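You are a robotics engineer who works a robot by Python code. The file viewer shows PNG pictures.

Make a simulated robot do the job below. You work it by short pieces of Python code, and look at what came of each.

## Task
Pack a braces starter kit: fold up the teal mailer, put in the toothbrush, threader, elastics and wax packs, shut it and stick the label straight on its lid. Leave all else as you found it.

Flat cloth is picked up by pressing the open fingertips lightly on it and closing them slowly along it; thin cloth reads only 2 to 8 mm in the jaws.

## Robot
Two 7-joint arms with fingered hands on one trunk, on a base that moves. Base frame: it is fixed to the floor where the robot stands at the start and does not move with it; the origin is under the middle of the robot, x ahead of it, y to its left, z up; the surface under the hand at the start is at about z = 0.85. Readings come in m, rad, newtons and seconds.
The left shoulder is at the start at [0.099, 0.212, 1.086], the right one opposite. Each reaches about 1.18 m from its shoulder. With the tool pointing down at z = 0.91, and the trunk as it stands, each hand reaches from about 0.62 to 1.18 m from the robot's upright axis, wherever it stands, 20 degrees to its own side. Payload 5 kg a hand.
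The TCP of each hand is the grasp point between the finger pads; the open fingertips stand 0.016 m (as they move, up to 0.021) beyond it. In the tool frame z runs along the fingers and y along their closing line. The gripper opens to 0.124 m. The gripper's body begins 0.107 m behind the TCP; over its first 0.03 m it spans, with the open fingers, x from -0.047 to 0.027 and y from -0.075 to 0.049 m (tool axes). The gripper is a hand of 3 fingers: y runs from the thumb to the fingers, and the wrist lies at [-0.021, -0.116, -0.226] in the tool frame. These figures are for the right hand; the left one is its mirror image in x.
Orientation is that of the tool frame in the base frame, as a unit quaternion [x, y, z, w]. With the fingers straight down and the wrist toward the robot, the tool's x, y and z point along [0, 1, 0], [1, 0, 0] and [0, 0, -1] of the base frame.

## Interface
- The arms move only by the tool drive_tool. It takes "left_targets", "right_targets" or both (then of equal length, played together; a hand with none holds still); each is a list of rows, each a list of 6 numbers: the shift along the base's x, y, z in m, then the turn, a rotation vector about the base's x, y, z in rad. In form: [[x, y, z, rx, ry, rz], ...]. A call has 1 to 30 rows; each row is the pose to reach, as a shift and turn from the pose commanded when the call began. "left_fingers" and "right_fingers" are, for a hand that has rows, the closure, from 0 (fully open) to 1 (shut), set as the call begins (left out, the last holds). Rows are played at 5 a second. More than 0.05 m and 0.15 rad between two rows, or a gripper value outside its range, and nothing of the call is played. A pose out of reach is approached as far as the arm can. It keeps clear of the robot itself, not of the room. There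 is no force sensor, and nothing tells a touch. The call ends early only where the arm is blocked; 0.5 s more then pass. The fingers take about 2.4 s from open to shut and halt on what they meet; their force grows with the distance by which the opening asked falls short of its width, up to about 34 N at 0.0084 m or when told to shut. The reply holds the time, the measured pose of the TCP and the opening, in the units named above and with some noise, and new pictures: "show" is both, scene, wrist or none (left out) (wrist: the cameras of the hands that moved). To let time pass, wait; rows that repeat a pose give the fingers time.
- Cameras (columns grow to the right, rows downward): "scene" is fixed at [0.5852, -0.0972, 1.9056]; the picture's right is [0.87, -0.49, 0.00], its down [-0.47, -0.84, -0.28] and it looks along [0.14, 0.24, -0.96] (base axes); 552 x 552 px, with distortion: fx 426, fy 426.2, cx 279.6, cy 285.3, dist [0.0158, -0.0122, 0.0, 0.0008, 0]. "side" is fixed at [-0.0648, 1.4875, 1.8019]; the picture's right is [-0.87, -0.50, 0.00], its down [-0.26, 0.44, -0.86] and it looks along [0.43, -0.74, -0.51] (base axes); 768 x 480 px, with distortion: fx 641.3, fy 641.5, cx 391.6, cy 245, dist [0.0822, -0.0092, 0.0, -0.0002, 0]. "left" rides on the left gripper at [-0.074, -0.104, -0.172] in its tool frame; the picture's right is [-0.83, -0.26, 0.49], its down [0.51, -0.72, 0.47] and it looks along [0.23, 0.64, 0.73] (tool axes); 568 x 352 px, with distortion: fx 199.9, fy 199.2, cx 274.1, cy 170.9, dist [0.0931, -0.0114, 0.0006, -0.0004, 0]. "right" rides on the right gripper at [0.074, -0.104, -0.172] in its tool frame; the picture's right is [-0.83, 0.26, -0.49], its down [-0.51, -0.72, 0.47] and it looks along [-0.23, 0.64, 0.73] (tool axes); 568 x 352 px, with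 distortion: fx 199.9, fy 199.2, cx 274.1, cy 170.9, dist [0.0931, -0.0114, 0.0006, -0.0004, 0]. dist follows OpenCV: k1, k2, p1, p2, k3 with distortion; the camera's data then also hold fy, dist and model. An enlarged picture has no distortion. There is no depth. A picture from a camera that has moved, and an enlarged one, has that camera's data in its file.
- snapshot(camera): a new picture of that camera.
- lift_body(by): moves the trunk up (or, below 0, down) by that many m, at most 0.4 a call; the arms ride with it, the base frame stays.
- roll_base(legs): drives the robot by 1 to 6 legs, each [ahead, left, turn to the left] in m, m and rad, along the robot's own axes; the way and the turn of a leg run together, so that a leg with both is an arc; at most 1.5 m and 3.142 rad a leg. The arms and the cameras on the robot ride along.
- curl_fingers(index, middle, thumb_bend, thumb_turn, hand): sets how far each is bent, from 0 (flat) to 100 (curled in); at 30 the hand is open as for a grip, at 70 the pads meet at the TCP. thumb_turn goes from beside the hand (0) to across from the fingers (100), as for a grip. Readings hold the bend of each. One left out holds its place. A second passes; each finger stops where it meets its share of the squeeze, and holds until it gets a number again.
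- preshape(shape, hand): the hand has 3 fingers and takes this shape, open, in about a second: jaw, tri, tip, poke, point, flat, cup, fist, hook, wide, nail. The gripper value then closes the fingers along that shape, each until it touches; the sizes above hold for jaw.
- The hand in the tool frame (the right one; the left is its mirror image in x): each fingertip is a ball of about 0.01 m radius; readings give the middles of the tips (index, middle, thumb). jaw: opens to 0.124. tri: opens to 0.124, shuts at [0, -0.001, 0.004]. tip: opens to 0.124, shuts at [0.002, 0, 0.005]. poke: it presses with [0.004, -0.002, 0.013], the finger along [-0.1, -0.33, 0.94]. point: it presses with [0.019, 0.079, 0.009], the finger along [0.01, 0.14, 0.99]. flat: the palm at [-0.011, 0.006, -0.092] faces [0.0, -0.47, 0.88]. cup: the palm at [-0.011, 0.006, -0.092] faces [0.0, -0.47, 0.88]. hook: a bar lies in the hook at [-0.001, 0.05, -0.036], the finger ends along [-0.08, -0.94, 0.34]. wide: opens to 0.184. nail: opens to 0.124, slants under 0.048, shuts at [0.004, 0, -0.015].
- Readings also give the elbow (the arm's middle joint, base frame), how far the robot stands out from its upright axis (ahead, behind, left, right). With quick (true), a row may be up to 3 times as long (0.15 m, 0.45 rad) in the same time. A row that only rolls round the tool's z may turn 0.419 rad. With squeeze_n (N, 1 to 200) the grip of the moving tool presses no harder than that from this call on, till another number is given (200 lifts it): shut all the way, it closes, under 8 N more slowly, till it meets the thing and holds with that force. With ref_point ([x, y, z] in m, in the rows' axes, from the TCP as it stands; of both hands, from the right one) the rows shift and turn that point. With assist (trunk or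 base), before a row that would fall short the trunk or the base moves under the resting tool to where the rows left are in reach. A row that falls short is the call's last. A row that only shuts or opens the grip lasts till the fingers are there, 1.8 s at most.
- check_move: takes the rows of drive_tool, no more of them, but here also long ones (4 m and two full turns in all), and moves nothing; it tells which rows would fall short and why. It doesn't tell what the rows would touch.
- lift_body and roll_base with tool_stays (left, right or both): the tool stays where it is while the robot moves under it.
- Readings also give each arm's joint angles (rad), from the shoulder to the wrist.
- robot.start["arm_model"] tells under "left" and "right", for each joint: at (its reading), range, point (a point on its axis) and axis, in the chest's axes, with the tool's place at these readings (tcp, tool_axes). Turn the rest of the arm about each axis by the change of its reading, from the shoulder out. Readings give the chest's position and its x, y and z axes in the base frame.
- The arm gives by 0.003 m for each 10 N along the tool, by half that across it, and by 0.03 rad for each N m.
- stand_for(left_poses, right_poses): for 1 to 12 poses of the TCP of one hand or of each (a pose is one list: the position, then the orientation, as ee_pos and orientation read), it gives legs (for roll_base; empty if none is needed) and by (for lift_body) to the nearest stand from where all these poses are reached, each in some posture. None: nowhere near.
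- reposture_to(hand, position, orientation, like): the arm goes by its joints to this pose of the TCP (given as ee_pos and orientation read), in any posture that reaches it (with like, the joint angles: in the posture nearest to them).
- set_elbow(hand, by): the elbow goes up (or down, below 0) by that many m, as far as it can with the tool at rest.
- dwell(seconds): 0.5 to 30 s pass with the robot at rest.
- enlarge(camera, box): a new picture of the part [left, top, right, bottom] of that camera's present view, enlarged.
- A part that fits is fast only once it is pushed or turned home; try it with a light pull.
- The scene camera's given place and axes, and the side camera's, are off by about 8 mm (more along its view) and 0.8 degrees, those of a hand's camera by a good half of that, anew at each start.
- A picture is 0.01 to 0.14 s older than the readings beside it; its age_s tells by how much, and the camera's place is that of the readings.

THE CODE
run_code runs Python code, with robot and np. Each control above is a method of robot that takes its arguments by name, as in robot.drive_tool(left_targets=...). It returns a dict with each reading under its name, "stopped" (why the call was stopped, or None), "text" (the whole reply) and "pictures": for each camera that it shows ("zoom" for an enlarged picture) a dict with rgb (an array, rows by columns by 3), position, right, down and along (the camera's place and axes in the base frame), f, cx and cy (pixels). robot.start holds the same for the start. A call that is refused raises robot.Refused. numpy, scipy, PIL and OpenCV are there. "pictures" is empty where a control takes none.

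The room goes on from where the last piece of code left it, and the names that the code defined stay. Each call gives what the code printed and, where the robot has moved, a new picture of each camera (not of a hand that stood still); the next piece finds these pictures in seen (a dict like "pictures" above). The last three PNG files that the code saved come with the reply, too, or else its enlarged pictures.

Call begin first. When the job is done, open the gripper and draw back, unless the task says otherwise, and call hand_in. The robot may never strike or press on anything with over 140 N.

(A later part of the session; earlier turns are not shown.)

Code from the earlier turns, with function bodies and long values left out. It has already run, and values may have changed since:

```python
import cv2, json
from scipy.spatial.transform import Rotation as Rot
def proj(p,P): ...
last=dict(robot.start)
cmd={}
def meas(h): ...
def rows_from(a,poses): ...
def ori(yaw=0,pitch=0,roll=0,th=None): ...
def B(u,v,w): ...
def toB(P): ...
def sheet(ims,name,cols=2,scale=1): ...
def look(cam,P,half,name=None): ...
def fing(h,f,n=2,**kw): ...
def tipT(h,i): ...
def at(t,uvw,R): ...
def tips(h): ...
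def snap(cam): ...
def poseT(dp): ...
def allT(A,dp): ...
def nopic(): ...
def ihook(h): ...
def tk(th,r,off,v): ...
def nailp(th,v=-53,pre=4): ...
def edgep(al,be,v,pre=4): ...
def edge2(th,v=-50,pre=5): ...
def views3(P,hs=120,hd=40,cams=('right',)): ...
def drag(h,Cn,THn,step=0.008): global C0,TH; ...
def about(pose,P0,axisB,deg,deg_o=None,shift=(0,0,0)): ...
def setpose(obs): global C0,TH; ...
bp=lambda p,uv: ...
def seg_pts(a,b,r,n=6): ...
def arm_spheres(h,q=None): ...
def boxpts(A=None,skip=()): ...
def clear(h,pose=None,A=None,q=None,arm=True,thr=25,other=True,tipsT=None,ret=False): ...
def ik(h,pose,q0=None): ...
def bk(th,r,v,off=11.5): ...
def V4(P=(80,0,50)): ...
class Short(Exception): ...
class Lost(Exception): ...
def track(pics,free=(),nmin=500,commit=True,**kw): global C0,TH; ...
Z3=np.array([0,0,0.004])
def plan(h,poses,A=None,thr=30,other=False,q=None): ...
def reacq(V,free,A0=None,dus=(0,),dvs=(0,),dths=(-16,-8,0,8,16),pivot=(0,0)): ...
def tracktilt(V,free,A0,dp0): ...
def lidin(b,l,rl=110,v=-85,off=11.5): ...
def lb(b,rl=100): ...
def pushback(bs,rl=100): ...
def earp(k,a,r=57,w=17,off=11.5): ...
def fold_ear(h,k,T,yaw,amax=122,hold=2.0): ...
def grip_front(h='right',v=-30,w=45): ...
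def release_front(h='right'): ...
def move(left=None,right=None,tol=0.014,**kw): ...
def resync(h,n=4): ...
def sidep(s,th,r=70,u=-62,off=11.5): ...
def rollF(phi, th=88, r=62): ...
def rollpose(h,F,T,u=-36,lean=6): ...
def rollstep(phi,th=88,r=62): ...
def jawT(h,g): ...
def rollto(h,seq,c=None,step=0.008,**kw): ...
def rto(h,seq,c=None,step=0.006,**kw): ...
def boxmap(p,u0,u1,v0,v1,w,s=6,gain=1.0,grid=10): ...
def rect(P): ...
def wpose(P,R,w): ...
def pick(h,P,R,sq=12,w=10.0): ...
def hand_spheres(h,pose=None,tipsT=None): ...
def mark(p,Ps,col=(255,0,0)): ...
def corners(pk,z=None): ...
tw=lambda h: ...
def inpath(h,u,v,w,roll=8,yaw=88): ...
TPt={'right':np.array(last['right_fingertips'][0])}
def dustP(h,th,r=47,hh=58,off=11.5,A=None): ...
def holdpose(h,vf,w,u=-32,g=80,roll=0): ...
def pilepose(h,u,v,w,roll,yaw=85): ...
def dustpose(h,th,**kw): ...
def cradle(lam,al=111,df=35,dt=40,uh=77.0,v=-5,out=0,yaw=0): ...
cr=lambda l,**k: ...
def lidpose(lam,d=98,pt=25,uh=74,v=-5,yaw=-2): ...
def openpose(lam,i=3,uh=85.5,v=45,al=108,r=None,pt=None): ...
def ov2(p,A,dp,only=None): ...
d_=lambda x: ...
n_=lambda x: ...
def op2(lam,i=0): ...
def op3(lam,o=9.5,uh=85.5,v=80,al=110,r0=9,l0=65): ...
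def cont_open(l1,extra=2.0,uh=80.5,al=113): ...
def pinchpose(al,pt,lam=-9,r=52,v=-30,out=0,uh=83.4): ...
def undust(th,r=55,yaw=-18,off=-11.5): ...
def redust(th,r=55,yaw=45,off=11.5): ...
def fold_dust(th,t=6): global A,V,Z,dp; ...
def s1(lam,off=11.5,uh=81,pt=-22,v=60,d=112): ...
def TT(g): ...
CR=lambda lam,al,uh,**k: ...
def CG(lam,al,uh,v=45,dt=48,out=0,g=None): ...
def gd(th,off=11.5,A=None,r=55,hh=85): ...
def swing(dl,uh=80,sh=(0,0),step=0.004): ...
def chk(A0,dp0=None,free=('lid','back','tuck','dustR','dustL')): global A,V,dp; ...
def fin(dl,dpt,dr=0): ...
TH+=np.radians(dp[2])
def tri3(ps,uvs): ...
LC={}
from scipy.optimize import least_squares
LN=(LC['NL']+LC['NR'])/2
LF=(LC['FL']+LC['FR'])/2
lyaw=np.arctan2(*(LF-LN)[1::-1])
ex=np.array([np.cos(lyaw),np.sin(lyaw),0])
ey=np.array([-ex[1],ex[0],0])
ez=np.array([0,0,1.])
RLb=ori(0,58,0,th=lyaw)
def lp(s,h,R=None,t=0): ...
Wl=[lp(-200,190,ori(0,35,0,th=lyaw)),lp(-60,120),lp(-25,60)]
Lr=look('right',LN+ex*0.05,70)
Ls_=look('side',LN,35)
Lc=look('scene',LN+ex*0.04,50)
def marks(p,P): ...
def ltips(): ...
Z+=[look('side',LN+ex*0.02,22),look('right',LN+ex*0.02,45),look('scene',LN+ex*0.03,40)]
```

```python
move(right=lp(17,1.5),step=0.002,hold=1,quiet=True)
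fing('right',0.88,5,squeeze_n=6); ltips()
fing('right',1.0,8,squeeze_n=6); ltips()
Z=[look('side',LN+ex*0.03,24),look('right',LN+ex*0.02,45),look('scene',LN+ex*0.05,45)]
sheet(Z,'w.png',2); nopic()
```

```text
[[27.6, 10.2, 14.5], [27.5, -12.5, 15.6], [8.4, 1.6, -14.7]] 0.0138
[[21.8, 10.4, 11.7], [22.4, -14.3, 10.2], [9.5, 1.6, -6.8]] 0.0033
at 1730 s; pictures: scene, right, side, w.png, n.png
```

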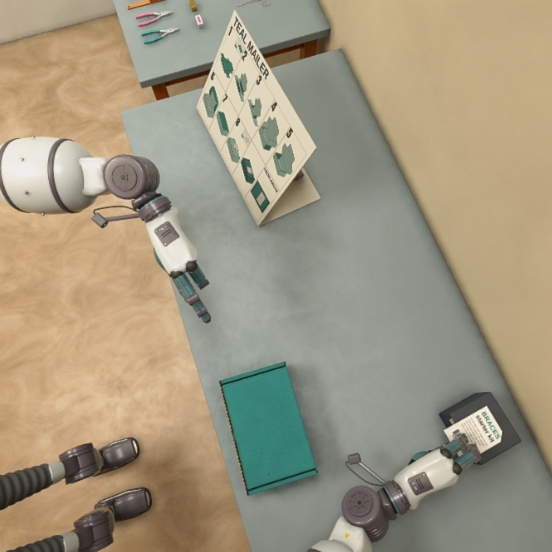

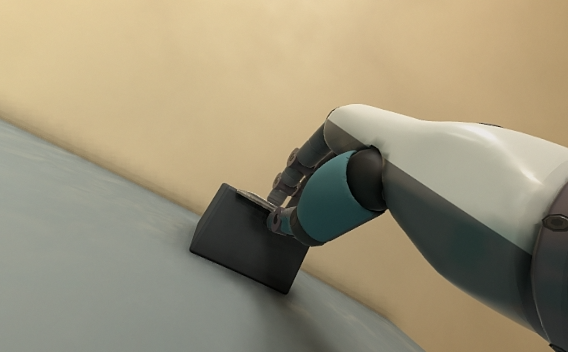

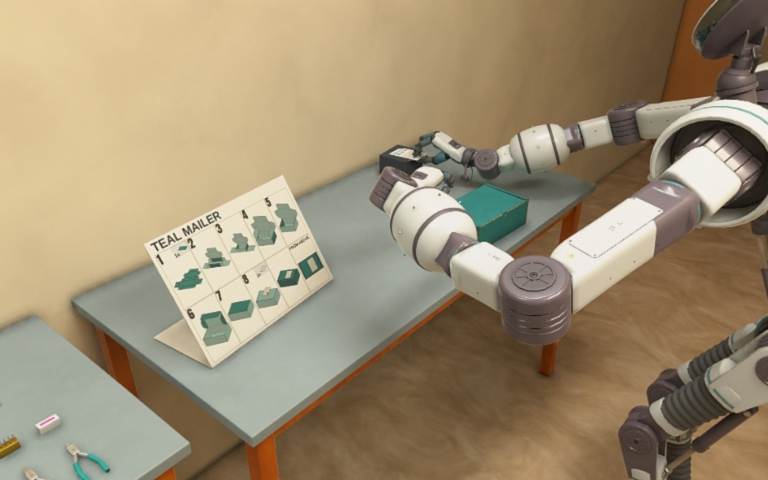

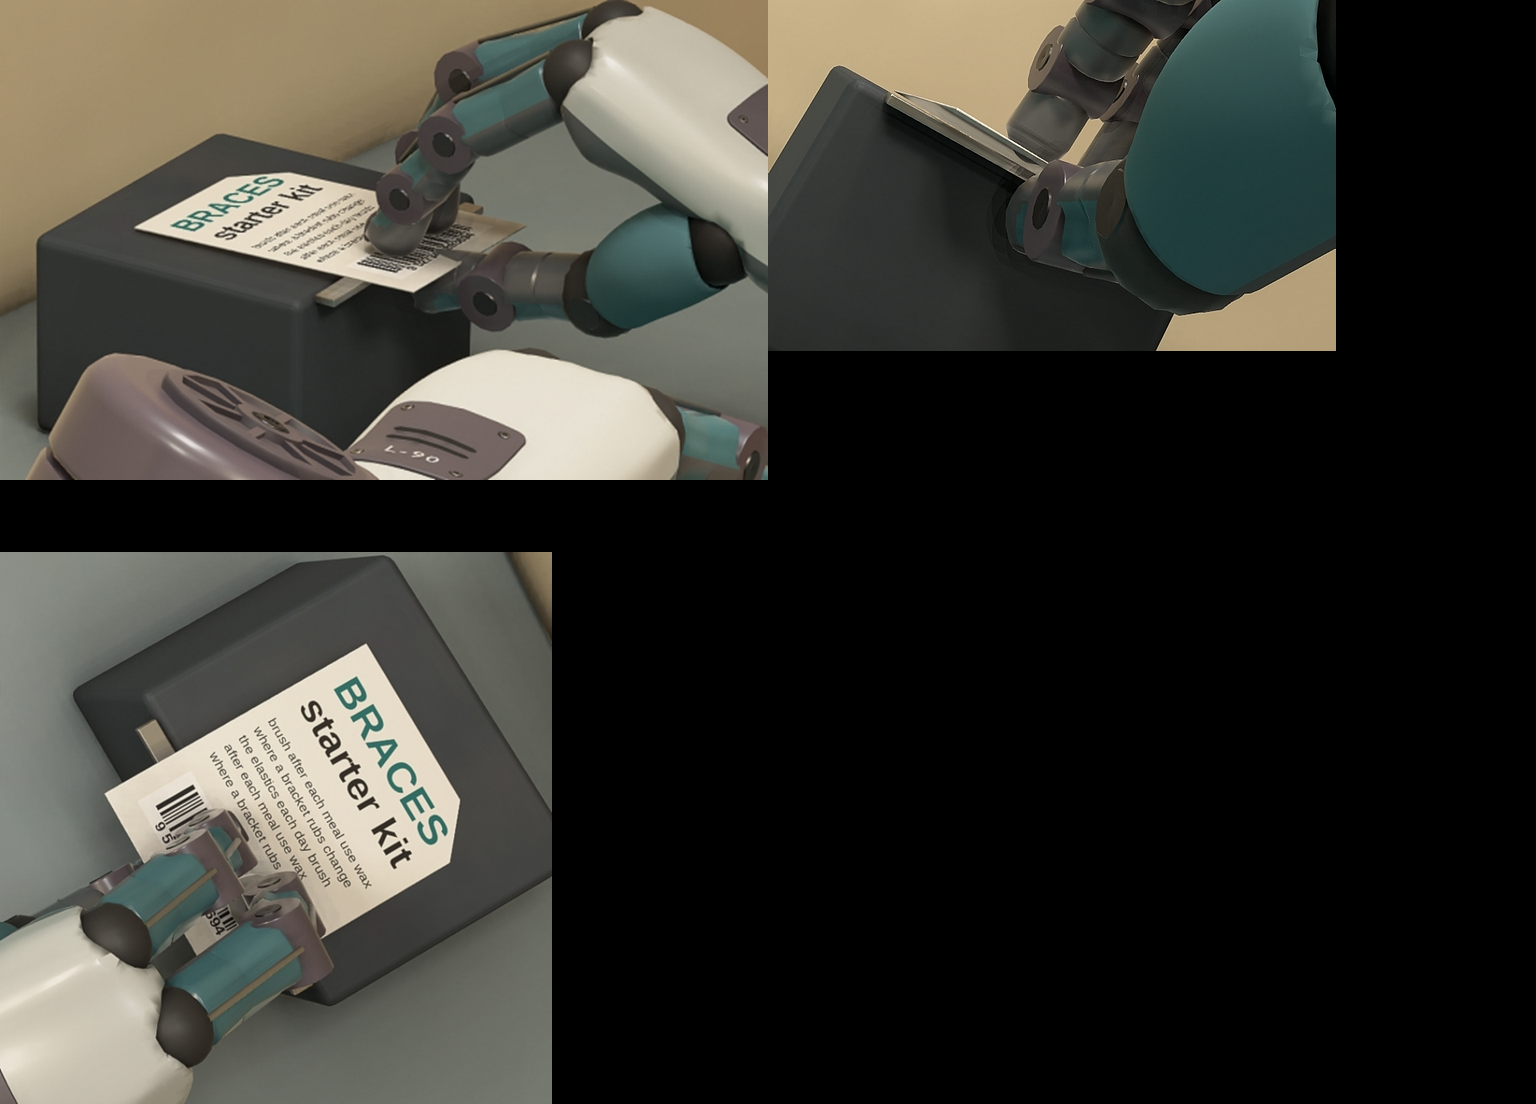

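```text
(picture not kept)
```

```python
move(right=[lp(17.5,10),lp(19,20)],step=0.002,hold=1,quiet=True); ltips()
Z=[look('side',LN+ex*0.04+ez*0.01,28),look('right',LN+ex*0.04+ez*0.01,55)]
move(right=[lp(22,33),lp(27,46),lp(30,58)],step=0.003,hold=1,quiet=True); ltips()
Z+=[look('side',LN+ex*0.05+ez*0.03,30),look('right',LN+ex*0.06+ez*0.03,60)]
sheet(Z,'w.png',2); nopic()
```

```text
[[24.8, 10.8, 26.8], [26.3, -13.7, 26.2], [14.1, 1.9, 11.2]] 0.0031
[[35.0, 10.8, 64.9], [34.3, -13.7, 64.1], [22.7, 2.3, 52.0]] 0.0026
at 1736 s; pictures: scene, right, side, w.png, n.png
```

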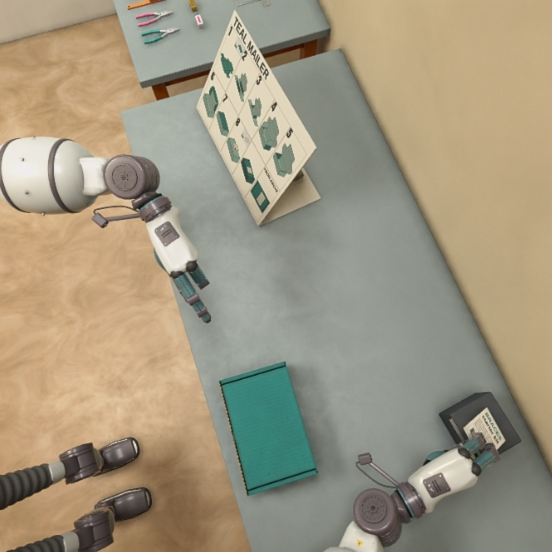

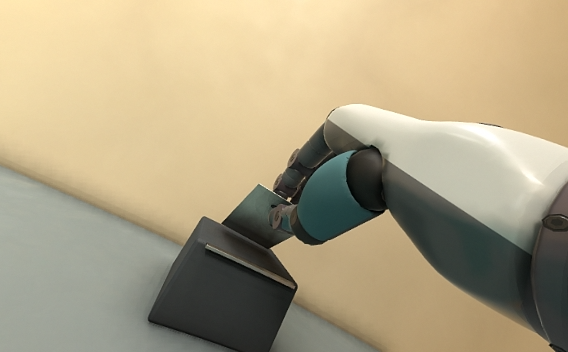

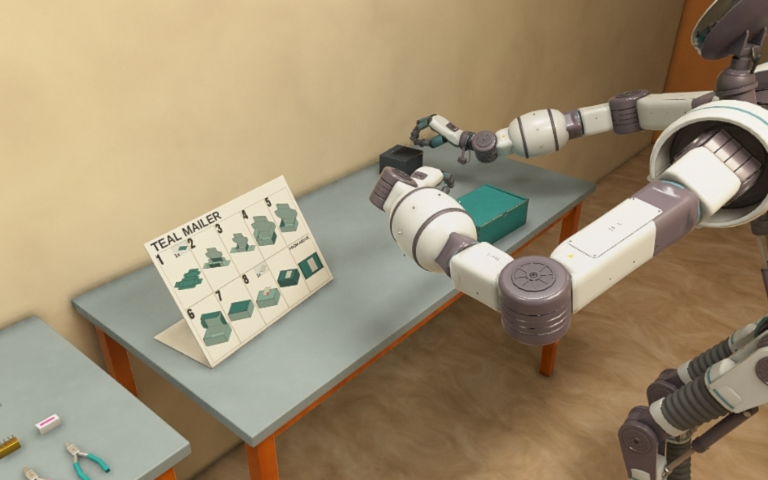

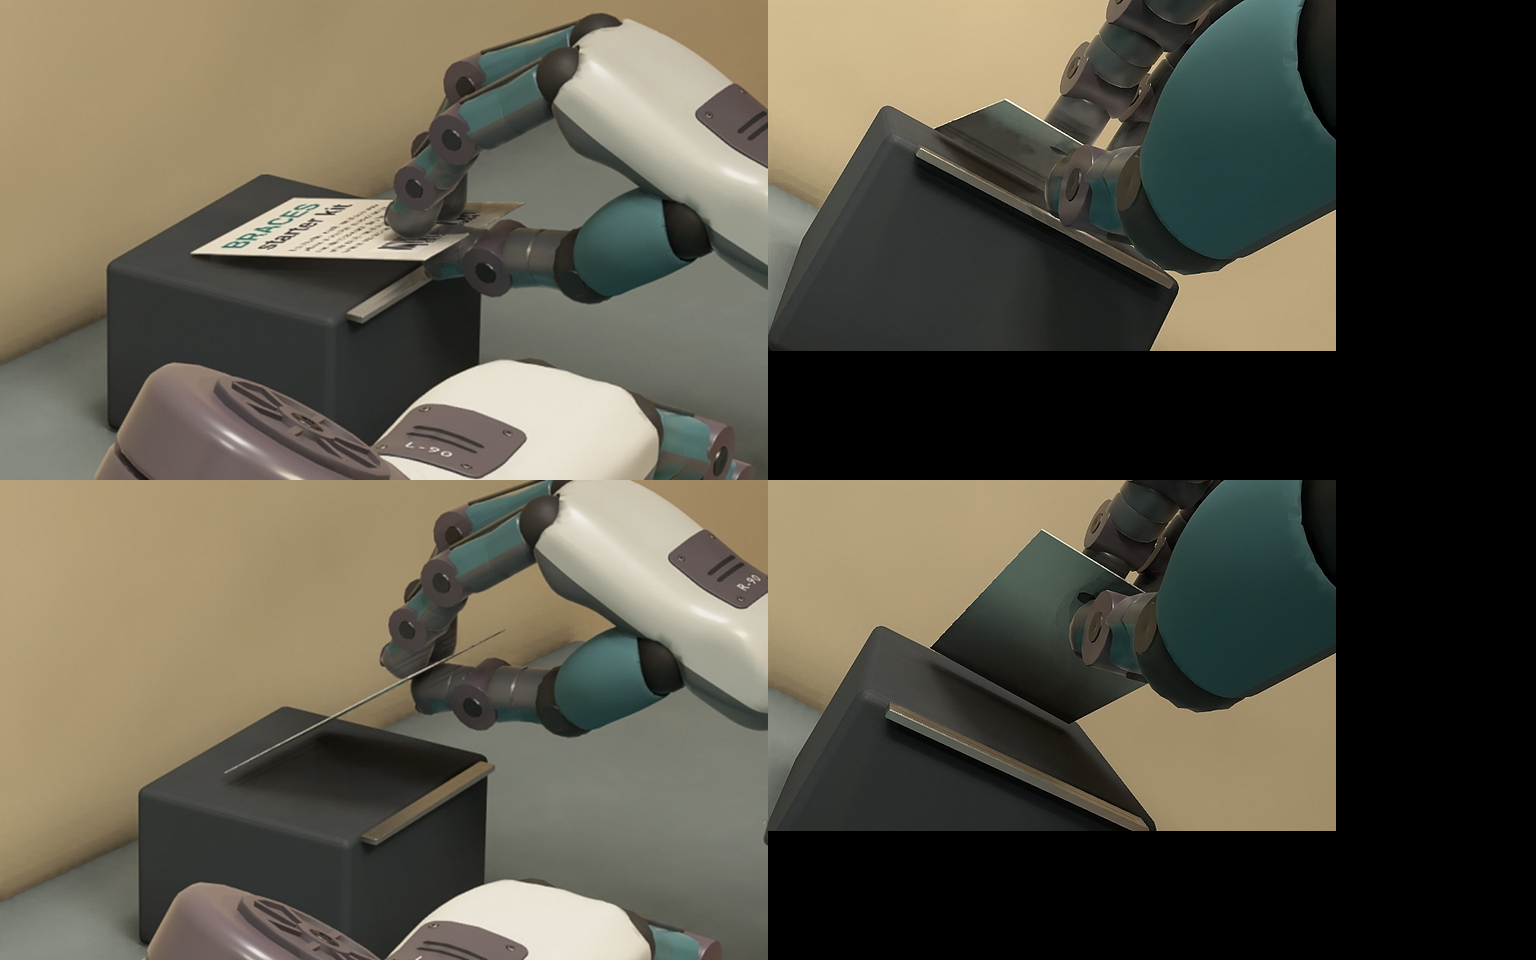

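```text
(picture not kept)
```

```python
move(right=lp(25,140),step=0.008,hold=1,quiet=True); ltips()
Z=[look('right',LN+ex*0.06+ez*0.11,70),look('scene',LN+ex*0.05,60)]
RH=ori(0,58,0)
Wc=[at(Z3,(150,-120,230),ori(5,58,0)),at(Z3,(-30,-20,200),RH)]
plan('right',Wc+[at(Z3,(-30,-20,140),RH),at(Z3,(-36,-20,125),ori(0,68,0))],thr=30,other=True)
print(robot.check_move(right_targets=rows_from(cmd['right'],Wc+[at(Z3,(-36,-20,125),ori(0,68,0))]))['text'][:300])
sheet(Z,'w.png',2); nopic()
```

```text
[[29.2, 10.5, 146.1], [29.4, -14.0, 146.2], [18.7, 1.2, 132.4]] 0.0013
0 [ 1.67  0.82 -1.64  2.04 -0.46 -1.23  1.77] 0.0 right clear: 
1 [ 1.52  0.58 -1.7   2.29 -0.61 -1.8   1.58] 0.0 right clear: 
2 [ 1.46  0.58 -1.76  2.21 -0.69 -1.77  1.65] 0.0 right clear: 
3 [ 1.43  0.55 -1.85  2.13 -0.93 -1.81  1.71] 0.0 right clear: thumb-front:15 thumb-tuck:17 thumb-lid:18
every row is in reach
right fingertips at the last pose, as now bent (base frame): [[0.521, -0.123, 0.983], [0.515, -0.146, 0.983], [0.512, -0.13, 0.967]]
at 1738 s; pictures: scene, right, side, w.png, n.png
```

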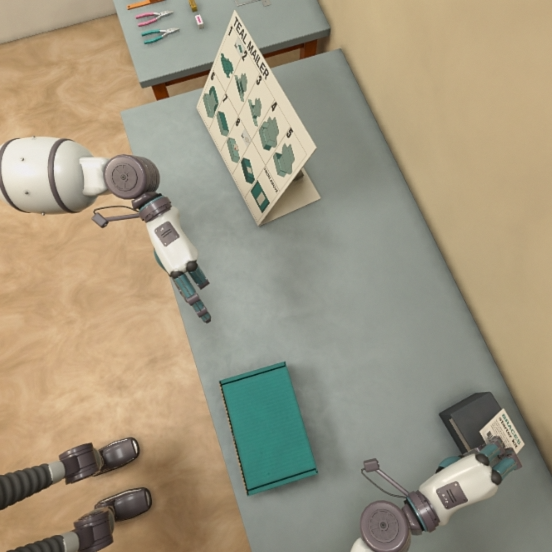

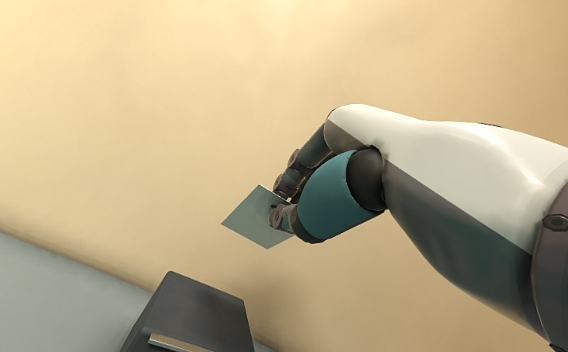

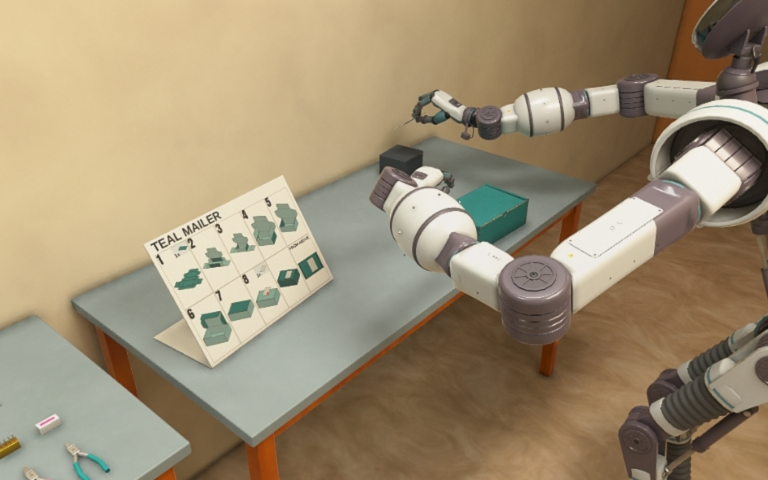

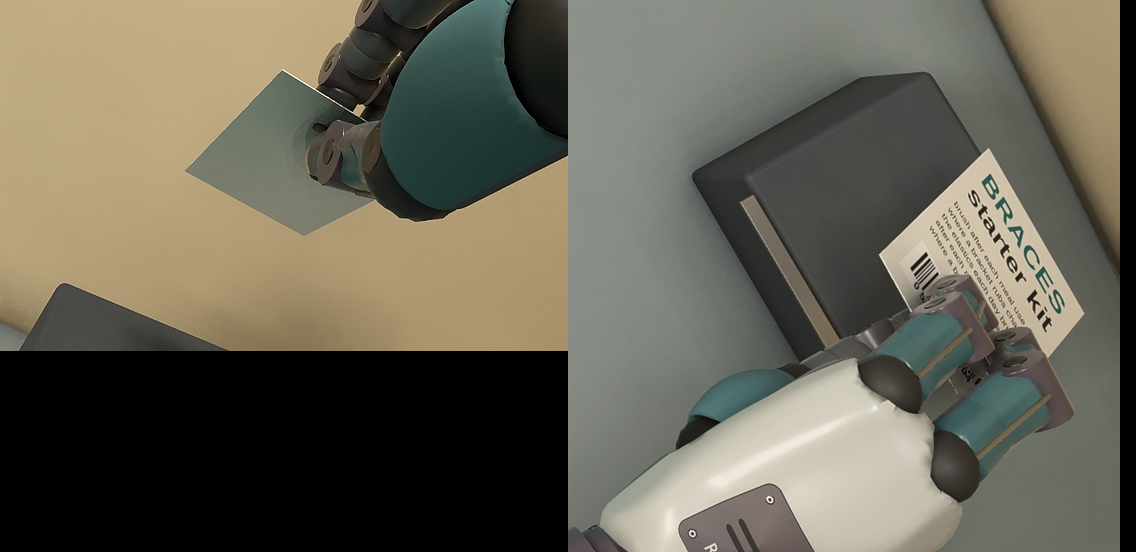

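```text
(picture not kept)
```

```python
move(right=Wc,step=0.014,rstep=0.04,hold=2); print(last['right_finger_gap'])
PLb=B(10,-20,178)
Vl=[look('scene',PLb,45),look('side',PLb,32),look('right',PLb,70),look('left',PLb,45)]
sheet(Vl,'w.png',2); nopic()
```

```text
R B [-33.5 -19.1 199.4] err [-0.1  0.9 -2.7] rot [-0.005  0.001  0.002] gap 0.0023 q [ 1.55  0.58 -1.73  2.29 -0.59 -1.81  1.6 ] elbow [-214. -478.  265.]
0.0023
at 1746 s; pictures: scene, right, side, w.png, n.png
```

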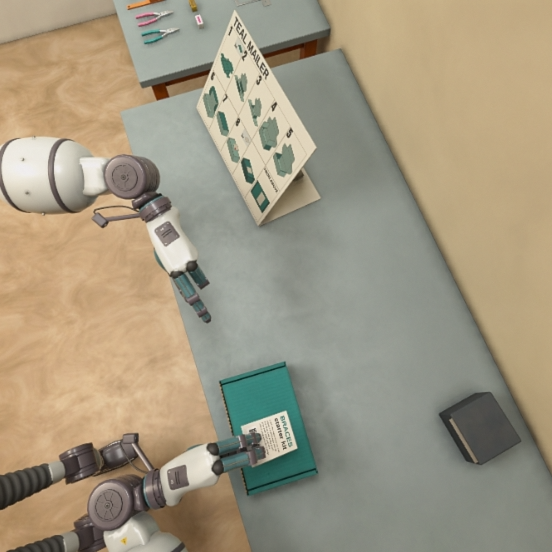

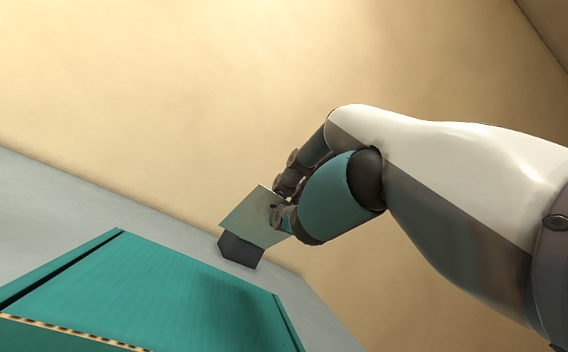

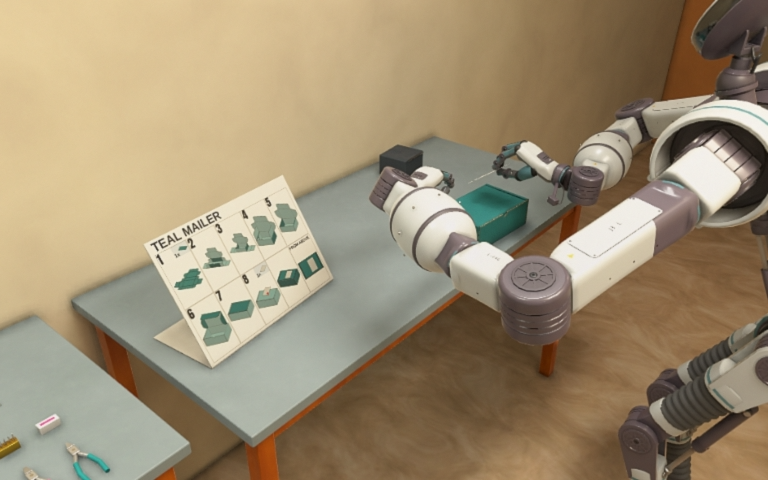

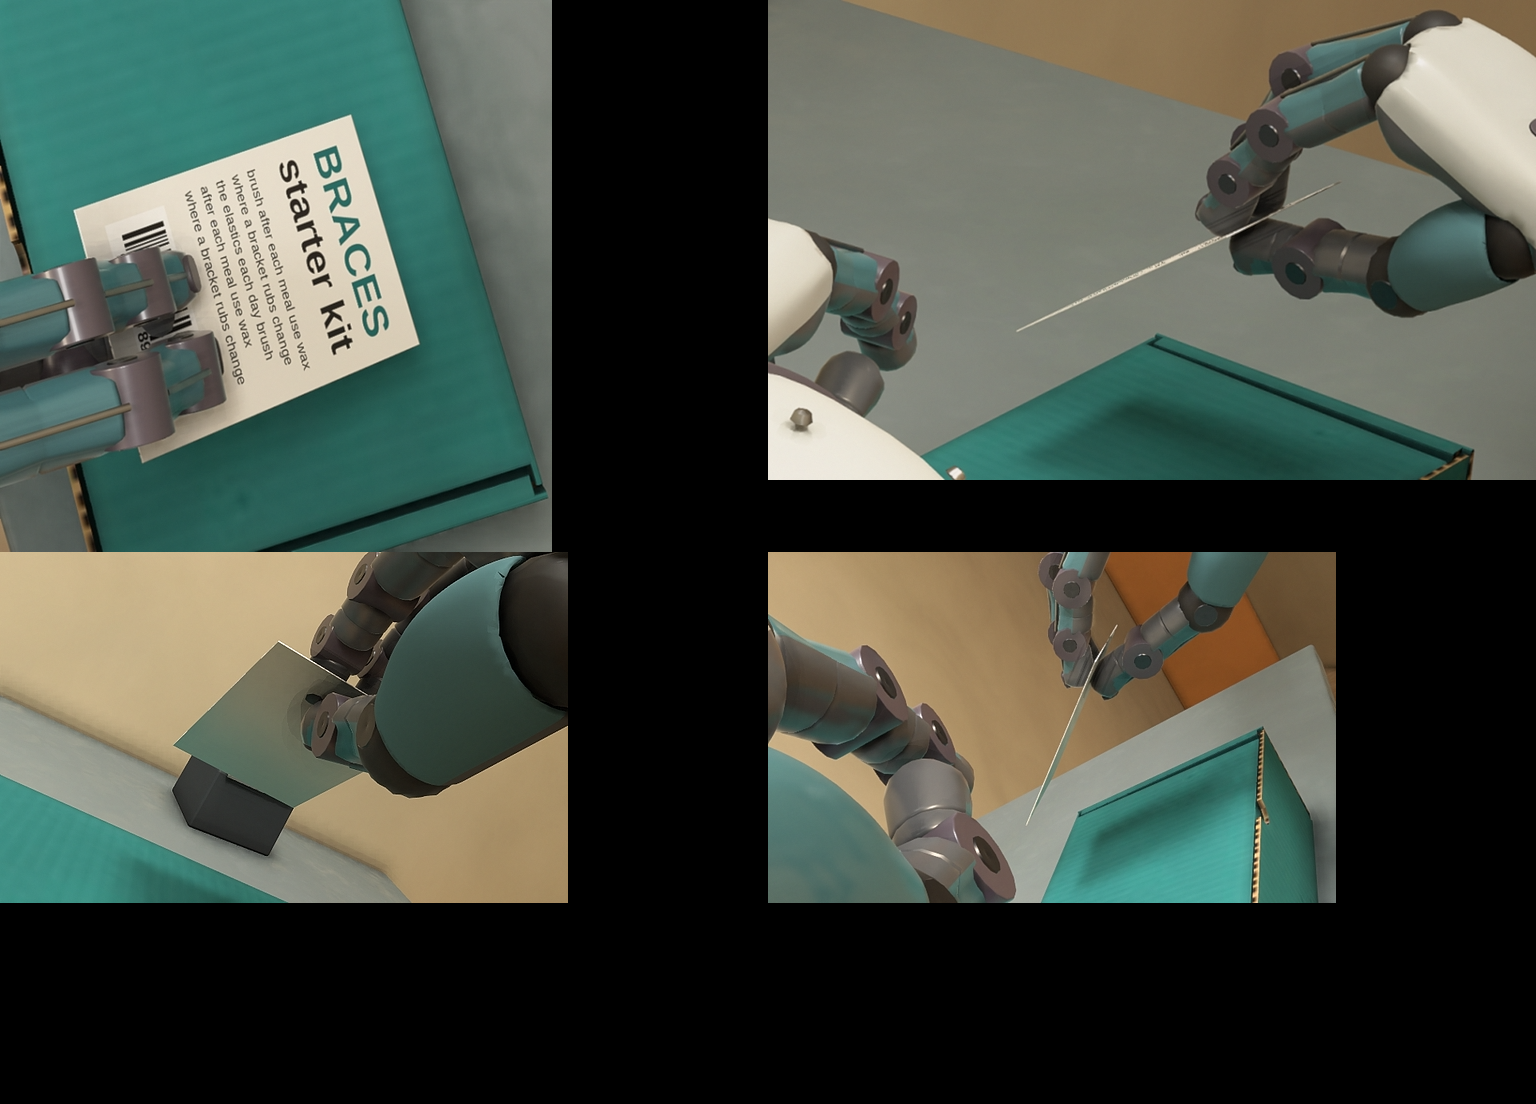

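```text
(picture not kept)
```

```python
LW,LL=0.0762,0.1140
LM={'FL':[LL/2,LW/2,0],'FR':[LL/2,-LW/2,0],'NR':[-LL/2,-LW/2,0],'NL':[-LL/2,LW/2,0]}
def fitlabel(obs,x0=None):
    x0=np.r_[PLb,(Rot.from_euler('z',TH)*Rot.from_euler('y',0.6)).as_rotvec()] if x0 is None else x0
    def f(x):
        Rr=Rot.from_rotvec(x[3:]); o=[]
        for p,k,uv in obs:
            X=x[:3]+Rr.apply(LM[k]); o.append((proj(p,X[None])[0]-np.array(uv))/p['f']*np.linalg.norm(X-p['position'])*1000)
        return np.concatenate(o)
    r=least_squares(f,x0); Rr=Rot.from_rotvec(r.x[3:])
    print('res',np.round(r.fun,1)); print('centre',np.round(toB(r.x[:3]),1),'yaw,tilt,roll',np.round((Rot.from_euler('z',-TH)*Rr).as_euler('ZYX',degrees=True),1))
    for k in LM: print(k,np.round(toB(r.x[:3]+Rr.apply(LM[k])),1),end=' ')
    print(); return r.x[:3],Rr
obs=[(Vl[0],'FL',(351,115)),(Vl[0],'FR',(420,345)),(Vl[0],'NR',(143,463)),(Vl[0],'NL',(74,209)),(Vl[1],'FL',(248,331)),(Vl[1],'NR',(571,183)),(Vl[2],'NL',(278,90)),(Vl[2],'FL',(174,193)),(Vl[2],'FR',(293,257)),(Vl[3],'FL',(258,274)),(Vl[3],'NL',(349,73))]
Lp,LR=fitlabel(obs)
p,R=meas('right'); Lt=R.inv().apply(Lp-p); LRt=R.inv()*LR
print('tips in label frame',[np.round(LR.inv().apply(p+R.apply(tipT('right',i))-Lp)*1000,1) for i in range(3)])
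# box check with the scene camera only (same camera as used for the final check)
Sc=look('scene',B(0,0,85),70); bm=boxmap(Sc,-100,100,-135,135,85,3); print(type(bm))
sheet([bm],'w.png',1)
```

```text
res [ -4.1   0.4  -2.2  -0.3  -1.8   3.9  -3.9   4.6   2.2  -0.8   3.8  -2.1   1.9  -0.6  -2.1  -2.3  -1.9  -2.9   0.5  -2.5 -10.5  17.4]
centre [ -1.  -19.5 177.1] yaw,tilt,roll [ 3.6 36.2  2.1]
FL [ 43.3  21.5 144.5] FR [ 46.4 -54.6 142.3] NR [-45.4 -60.4 209.6] NL [-48.5  15.7 211.9] 
tips in label frame [array([-35.2,  11.3,   6.9]), array([-36. , -13.8,   6.8]), array([-37. ,   2.3,  -9.5])]
<class 'numpy.ndarray'>
at 1746 s; pictures: w.png
```

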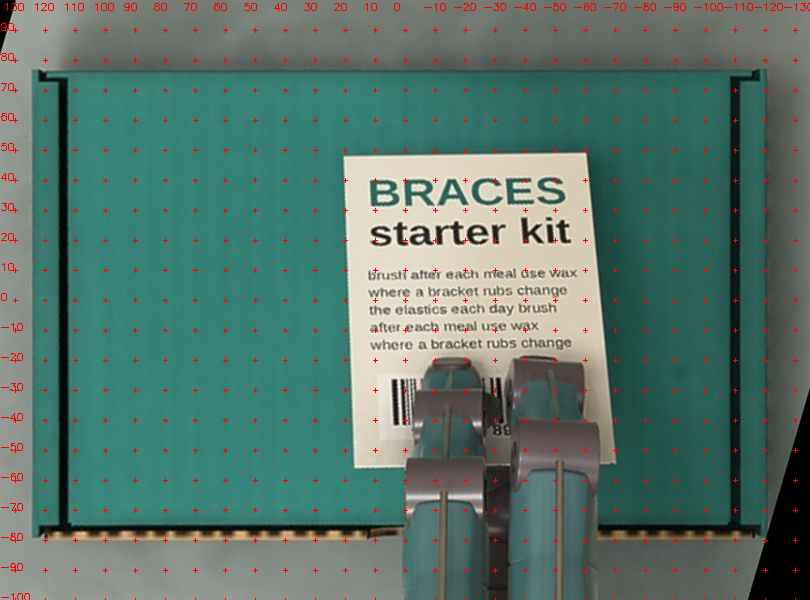

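```python
Lp,LR=fitlabel(obs[:-1])
p,R=meas('right'); Lt=R.inv().apply(Lp-p); LRt=R.inv()*LR
def labpose(far,tilt,yaw=0,roll=0):
    Rl=Rot.from_euler('z',TH+np.radians(yaw))*Rot.from_euler('y',np.radians(tilt))*Rot.from_euler('x',np.radians(roll))
    c=B(*far)-Rl.apply([LL/2,0,0]); Rh=Rl*LRt.inv(); return (c-Rh.apply(Lt),Rh)
Wd_=[labpose((57.3,-18.5,115),28),labpose((57.3,-18.5,92),27)]
plan('right',Wd_+[labpose((57.3,-18.5,85),27)],thr=30,other=True)
move(right=Wd_,step=0.006,rstep=0.03,hold=2); print(last['right_finger_gap'])
PLb=B(10,-20,115)
Vl=[look('scene',B(0,0,85),62),look('side',PLb,32),look('right',PLb,70),look('left',PLb,45)]
sheet(Vl,'w.png',2); sheet([boxmap(Vl[0],-100,100,-135,135,88,4)],'v.png',1); nopic()
```

```text
res [ 0.4  1.1 -0.4  1.2 -0.5  0.9  0.4  0.9 -0.1 -0.2  1.  -1.  -1.7 -0.3 -1.9  0.1 -1.5 -0.6 -0.9  0.2]
centre [  1.9 -19.4 175.3] yaw,tilt,roll [ 1.2 36.8  1.5]
FL [ 47.3  19.6 142. ] FR [ 47.7 -56.6 140.4] NR [-43.6 -58.5 208.6] NL [-44.   17.7 210.2] 
0 [ 1.51  0.55 -1.85  2.18 -0.83 -1.83  1.67] 0.0 right clear: 
1 [ 1.48  0.54 -1.88  2.13 -0.88 -1.83  1.7 ] 0.0 right clear: thumb-front:19 thumb-tuck:22 thumb-lid:23
2 [ 1.47  0.54 -1.88  2.12 -0.89 -1.83  1.71] 0.0 right clear: thumb-front:13 thumb-tuck:16 thumb-lid:18
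R B [-32.3 -16.6 136.2] err [0.2 1.  0.6] rot [ 0.003  0.001 -0.004] gap 0.0004 q [ 1.36  0.56 -1.75  2.13 -0.94 -1.75  1.63] elbow [-250. -468.  193.]
0.0004
at 1749 s; pictures: scene, right, side, w.png, v.png, n.png
```

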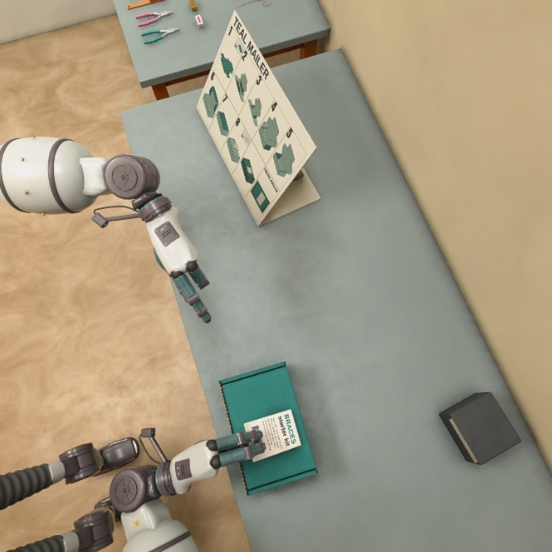

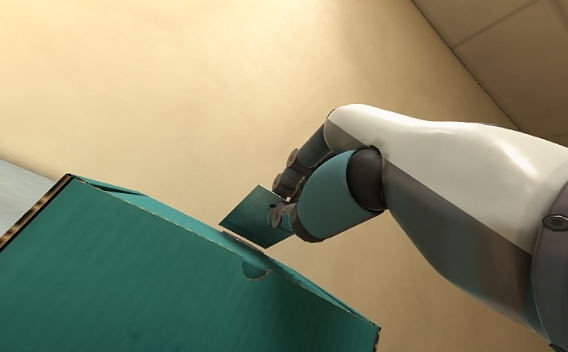

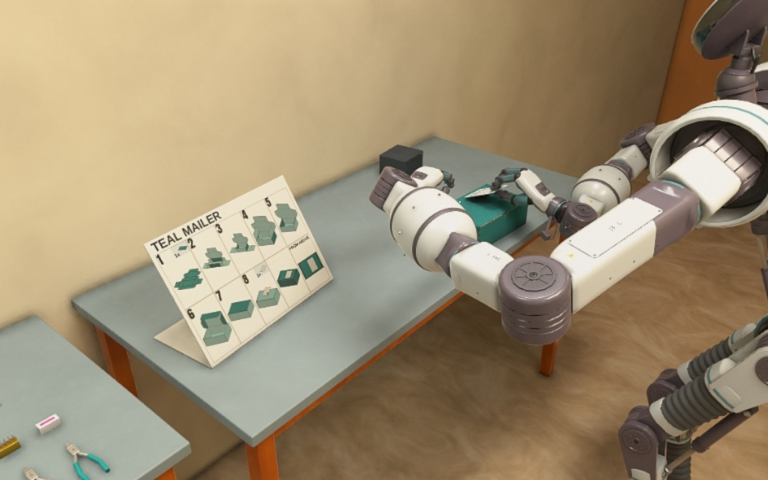

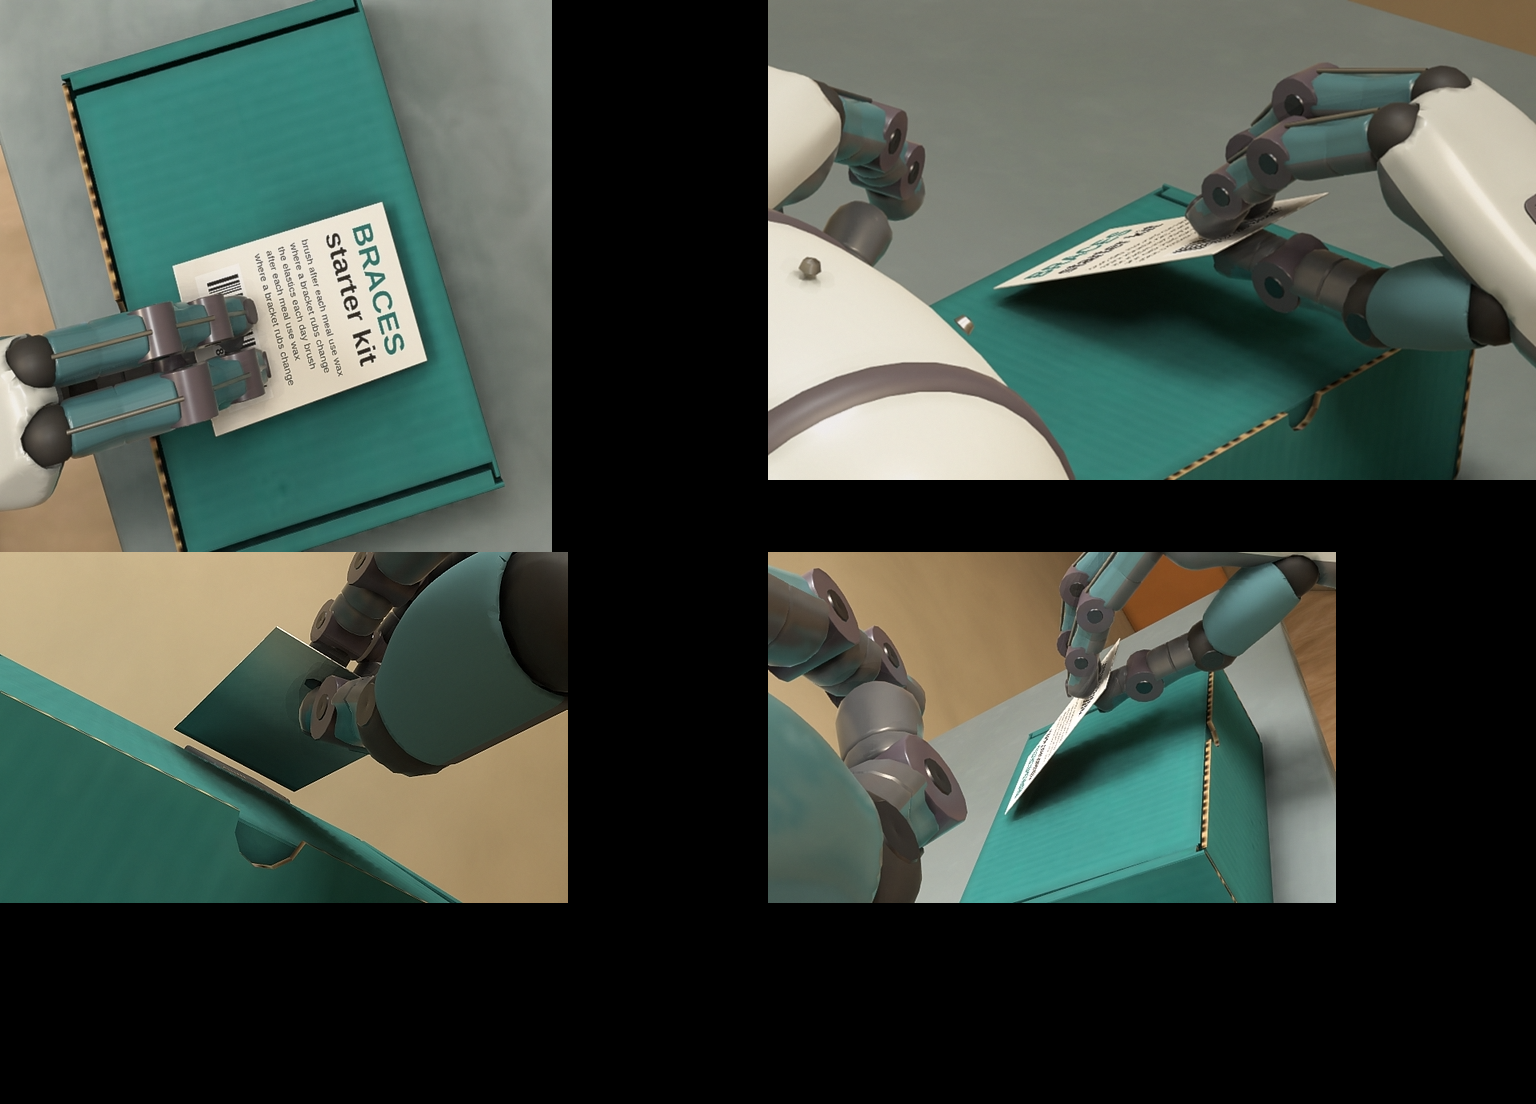

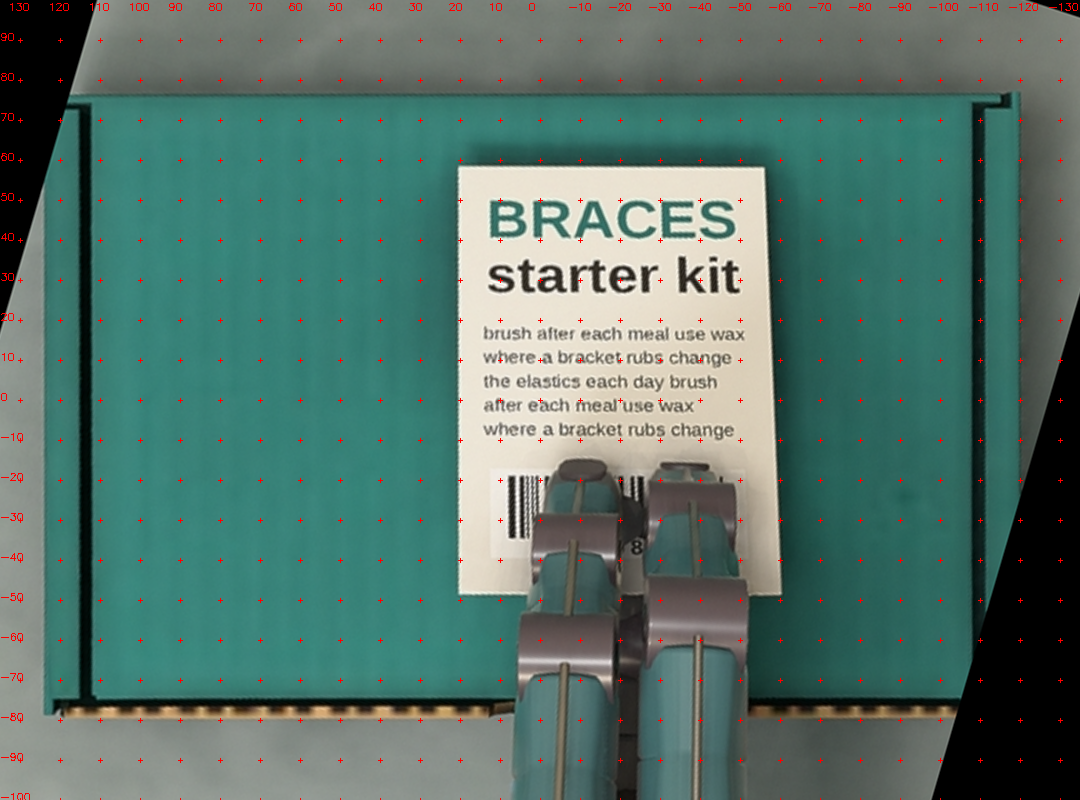

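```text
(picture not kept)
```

```python
RA=ori(-80,25,0)
Wa=[at(TPt['left'],(40,120,160),RA),at(TPt['left'],(50,-18,135),RA),at(TPt['left'],(50,-18,110),RA)]
plan('left',Wa+[at(TPt['left'],(50,-18,98),RA)],thr=40,other=True)
move(right=labpose((56.8,-18.8,84.5),27,yaw=0.25),step=0.0015,hold=2); print(last['right_finger_gap'])
move(left=Wa[:2],step=0.015,rstep=0.05,quiet=True); move(left=Wa[2],step=0.005,hold=2); tips('left')
PLb=B(20,-20,105)
Vl=[look('scene',B(0,0,85),62),look('side',PLb,32),look('right',PLb,50),look('left',PLb,55)]
sheet(Vl,'w.png',2); nopic()
```

```text
0 [ 1.25  0.88 -0.82  1.51  2.09 -1.15 -1.18] 0.0 left clear: 
1 [ 1.28  0.73 -0.92  1.57  1.94 -1.   -1.02] 0.0 left clear: 
2 [ 1.25  0.72 -0.92  1.55  1.94 -0.99 -1.06] 0.0 left clear: index-lid:15 thumb-lid:25 index-back:29
3 [ 1.24  0.71 -0.93  1.53  1.94 -0.98 -1.08] 0.0 left clear: index-lid:3 thumb-lid:14 index-back:20 middle-lid:29 middle-inL:32 middle-dustL:33 middle-topL:33 middle-back:35 thumb-back:35 middle-sideL:37 middle-ebL:39
R B [-31.4 -17.4 127.8] err [ 1.6  0.8 -0.3] rot [ 0.    -0.003 -0.002] gap 0.0004 q [ 1.35  0.56 -1.76  2.12 -0.96 -1.74  1.64] elbow [-251. -471.  191.]
0.0004
L B [56.9 53.8 78.6] err [ 0.2 -0.2  1.1] rot [-0.003  0.001  0.   ] gap 0.119 q [ 1.25  0.72 -0.91  1.55  1.93 -1.   -1.05] elbow [-346.  468.  201.]
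left tips [[50.3, -18.5, 111.6], [64.3, 93.9, 137.7], [37.3, 30.6, 124.4]] bend [29.0, 100.0, 99.0, 87.0]
at 1757 s; pictures: scene, right, left, side, w.png, n.png
```

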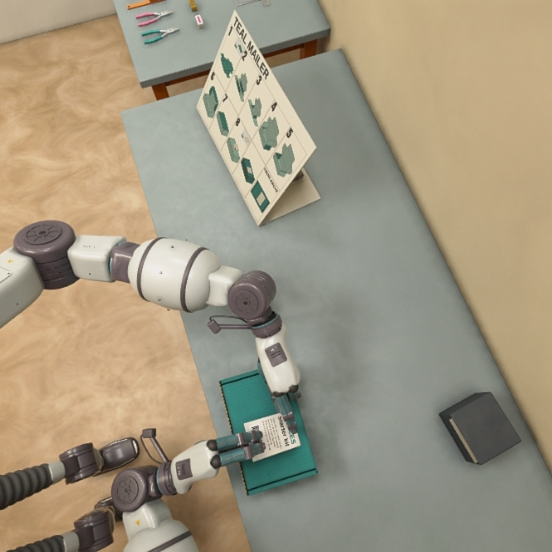

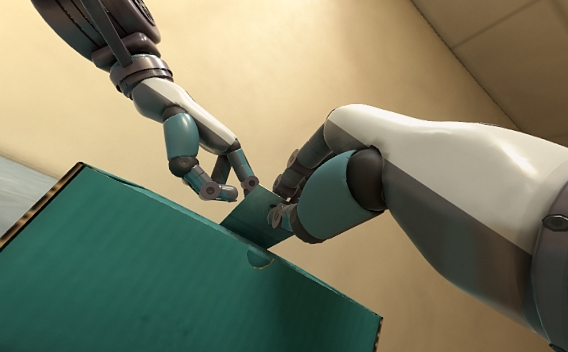

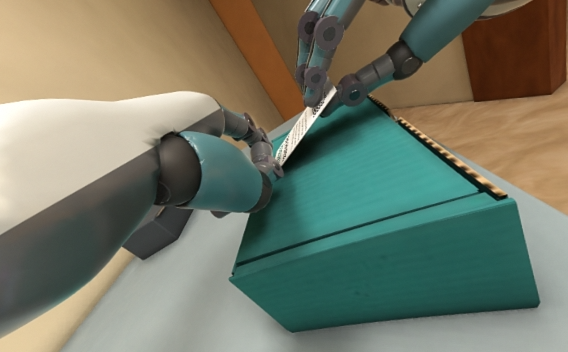

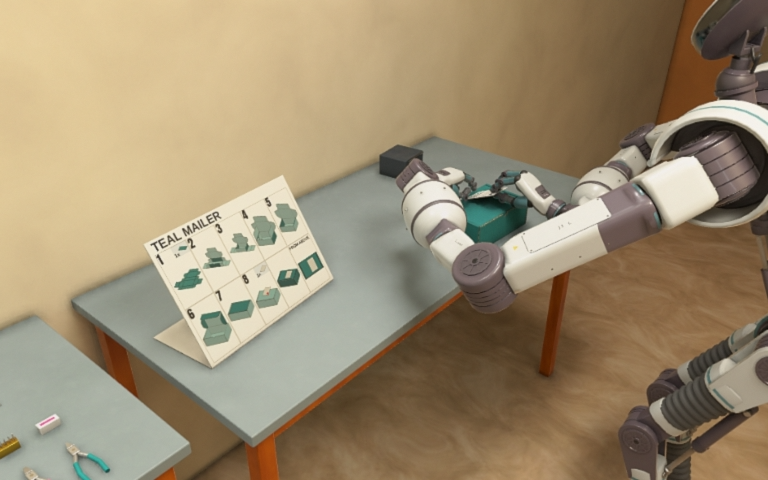

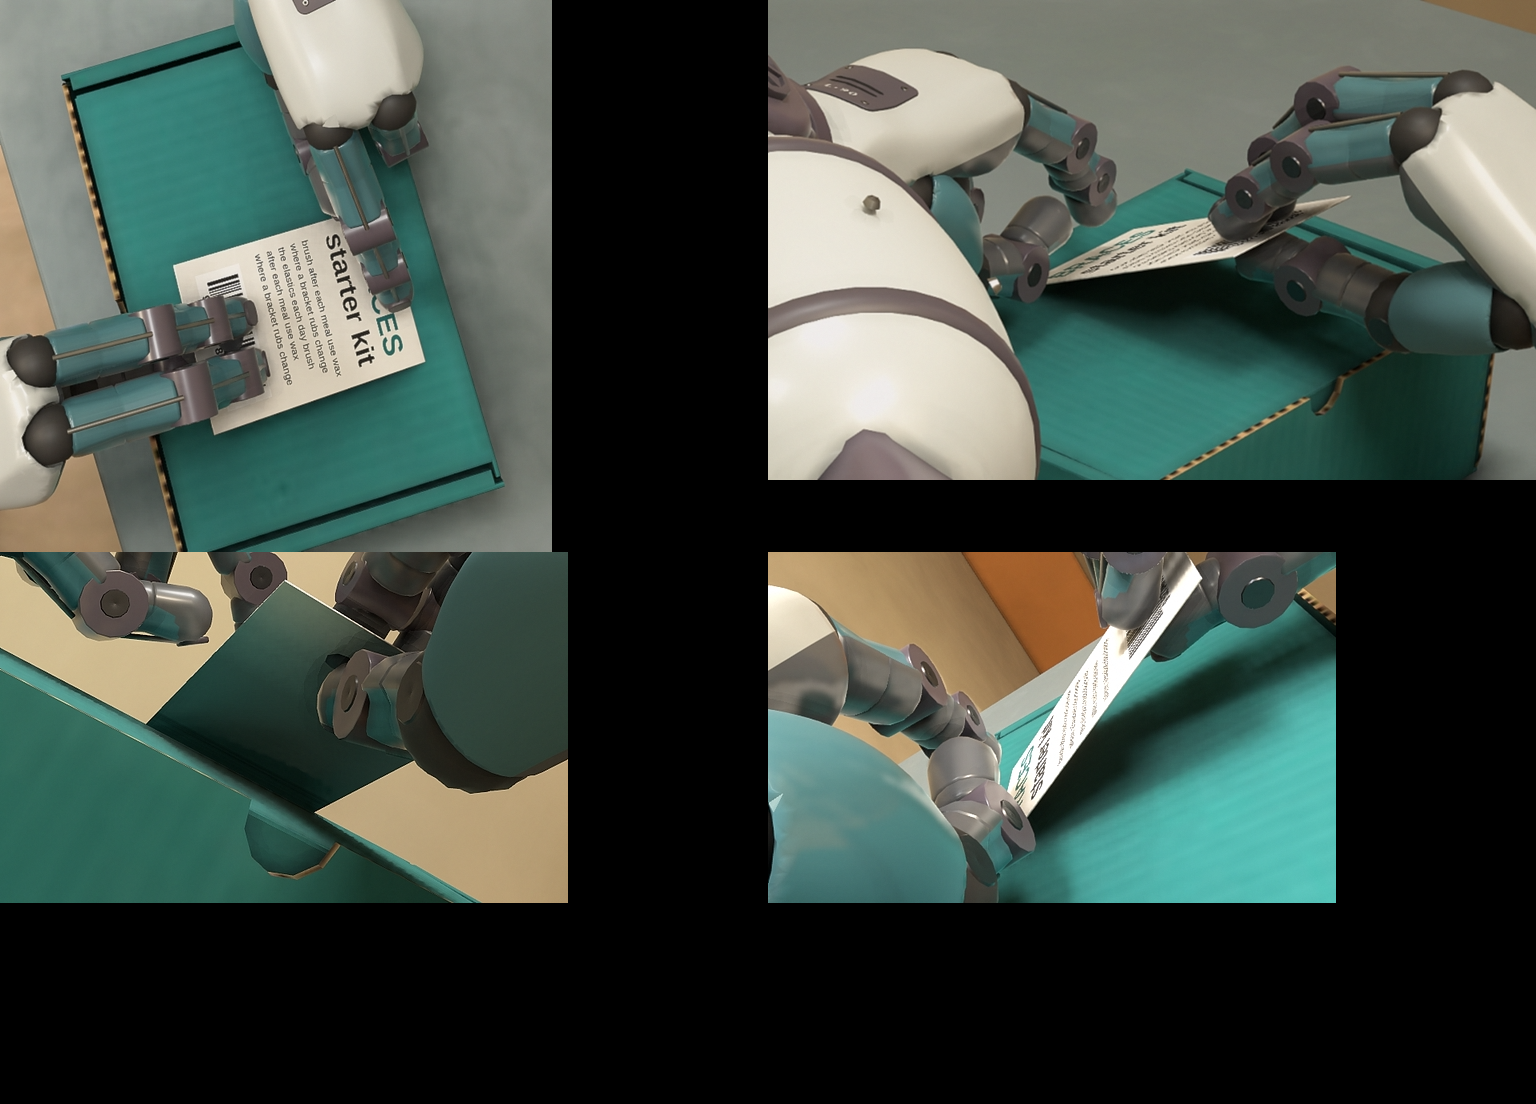

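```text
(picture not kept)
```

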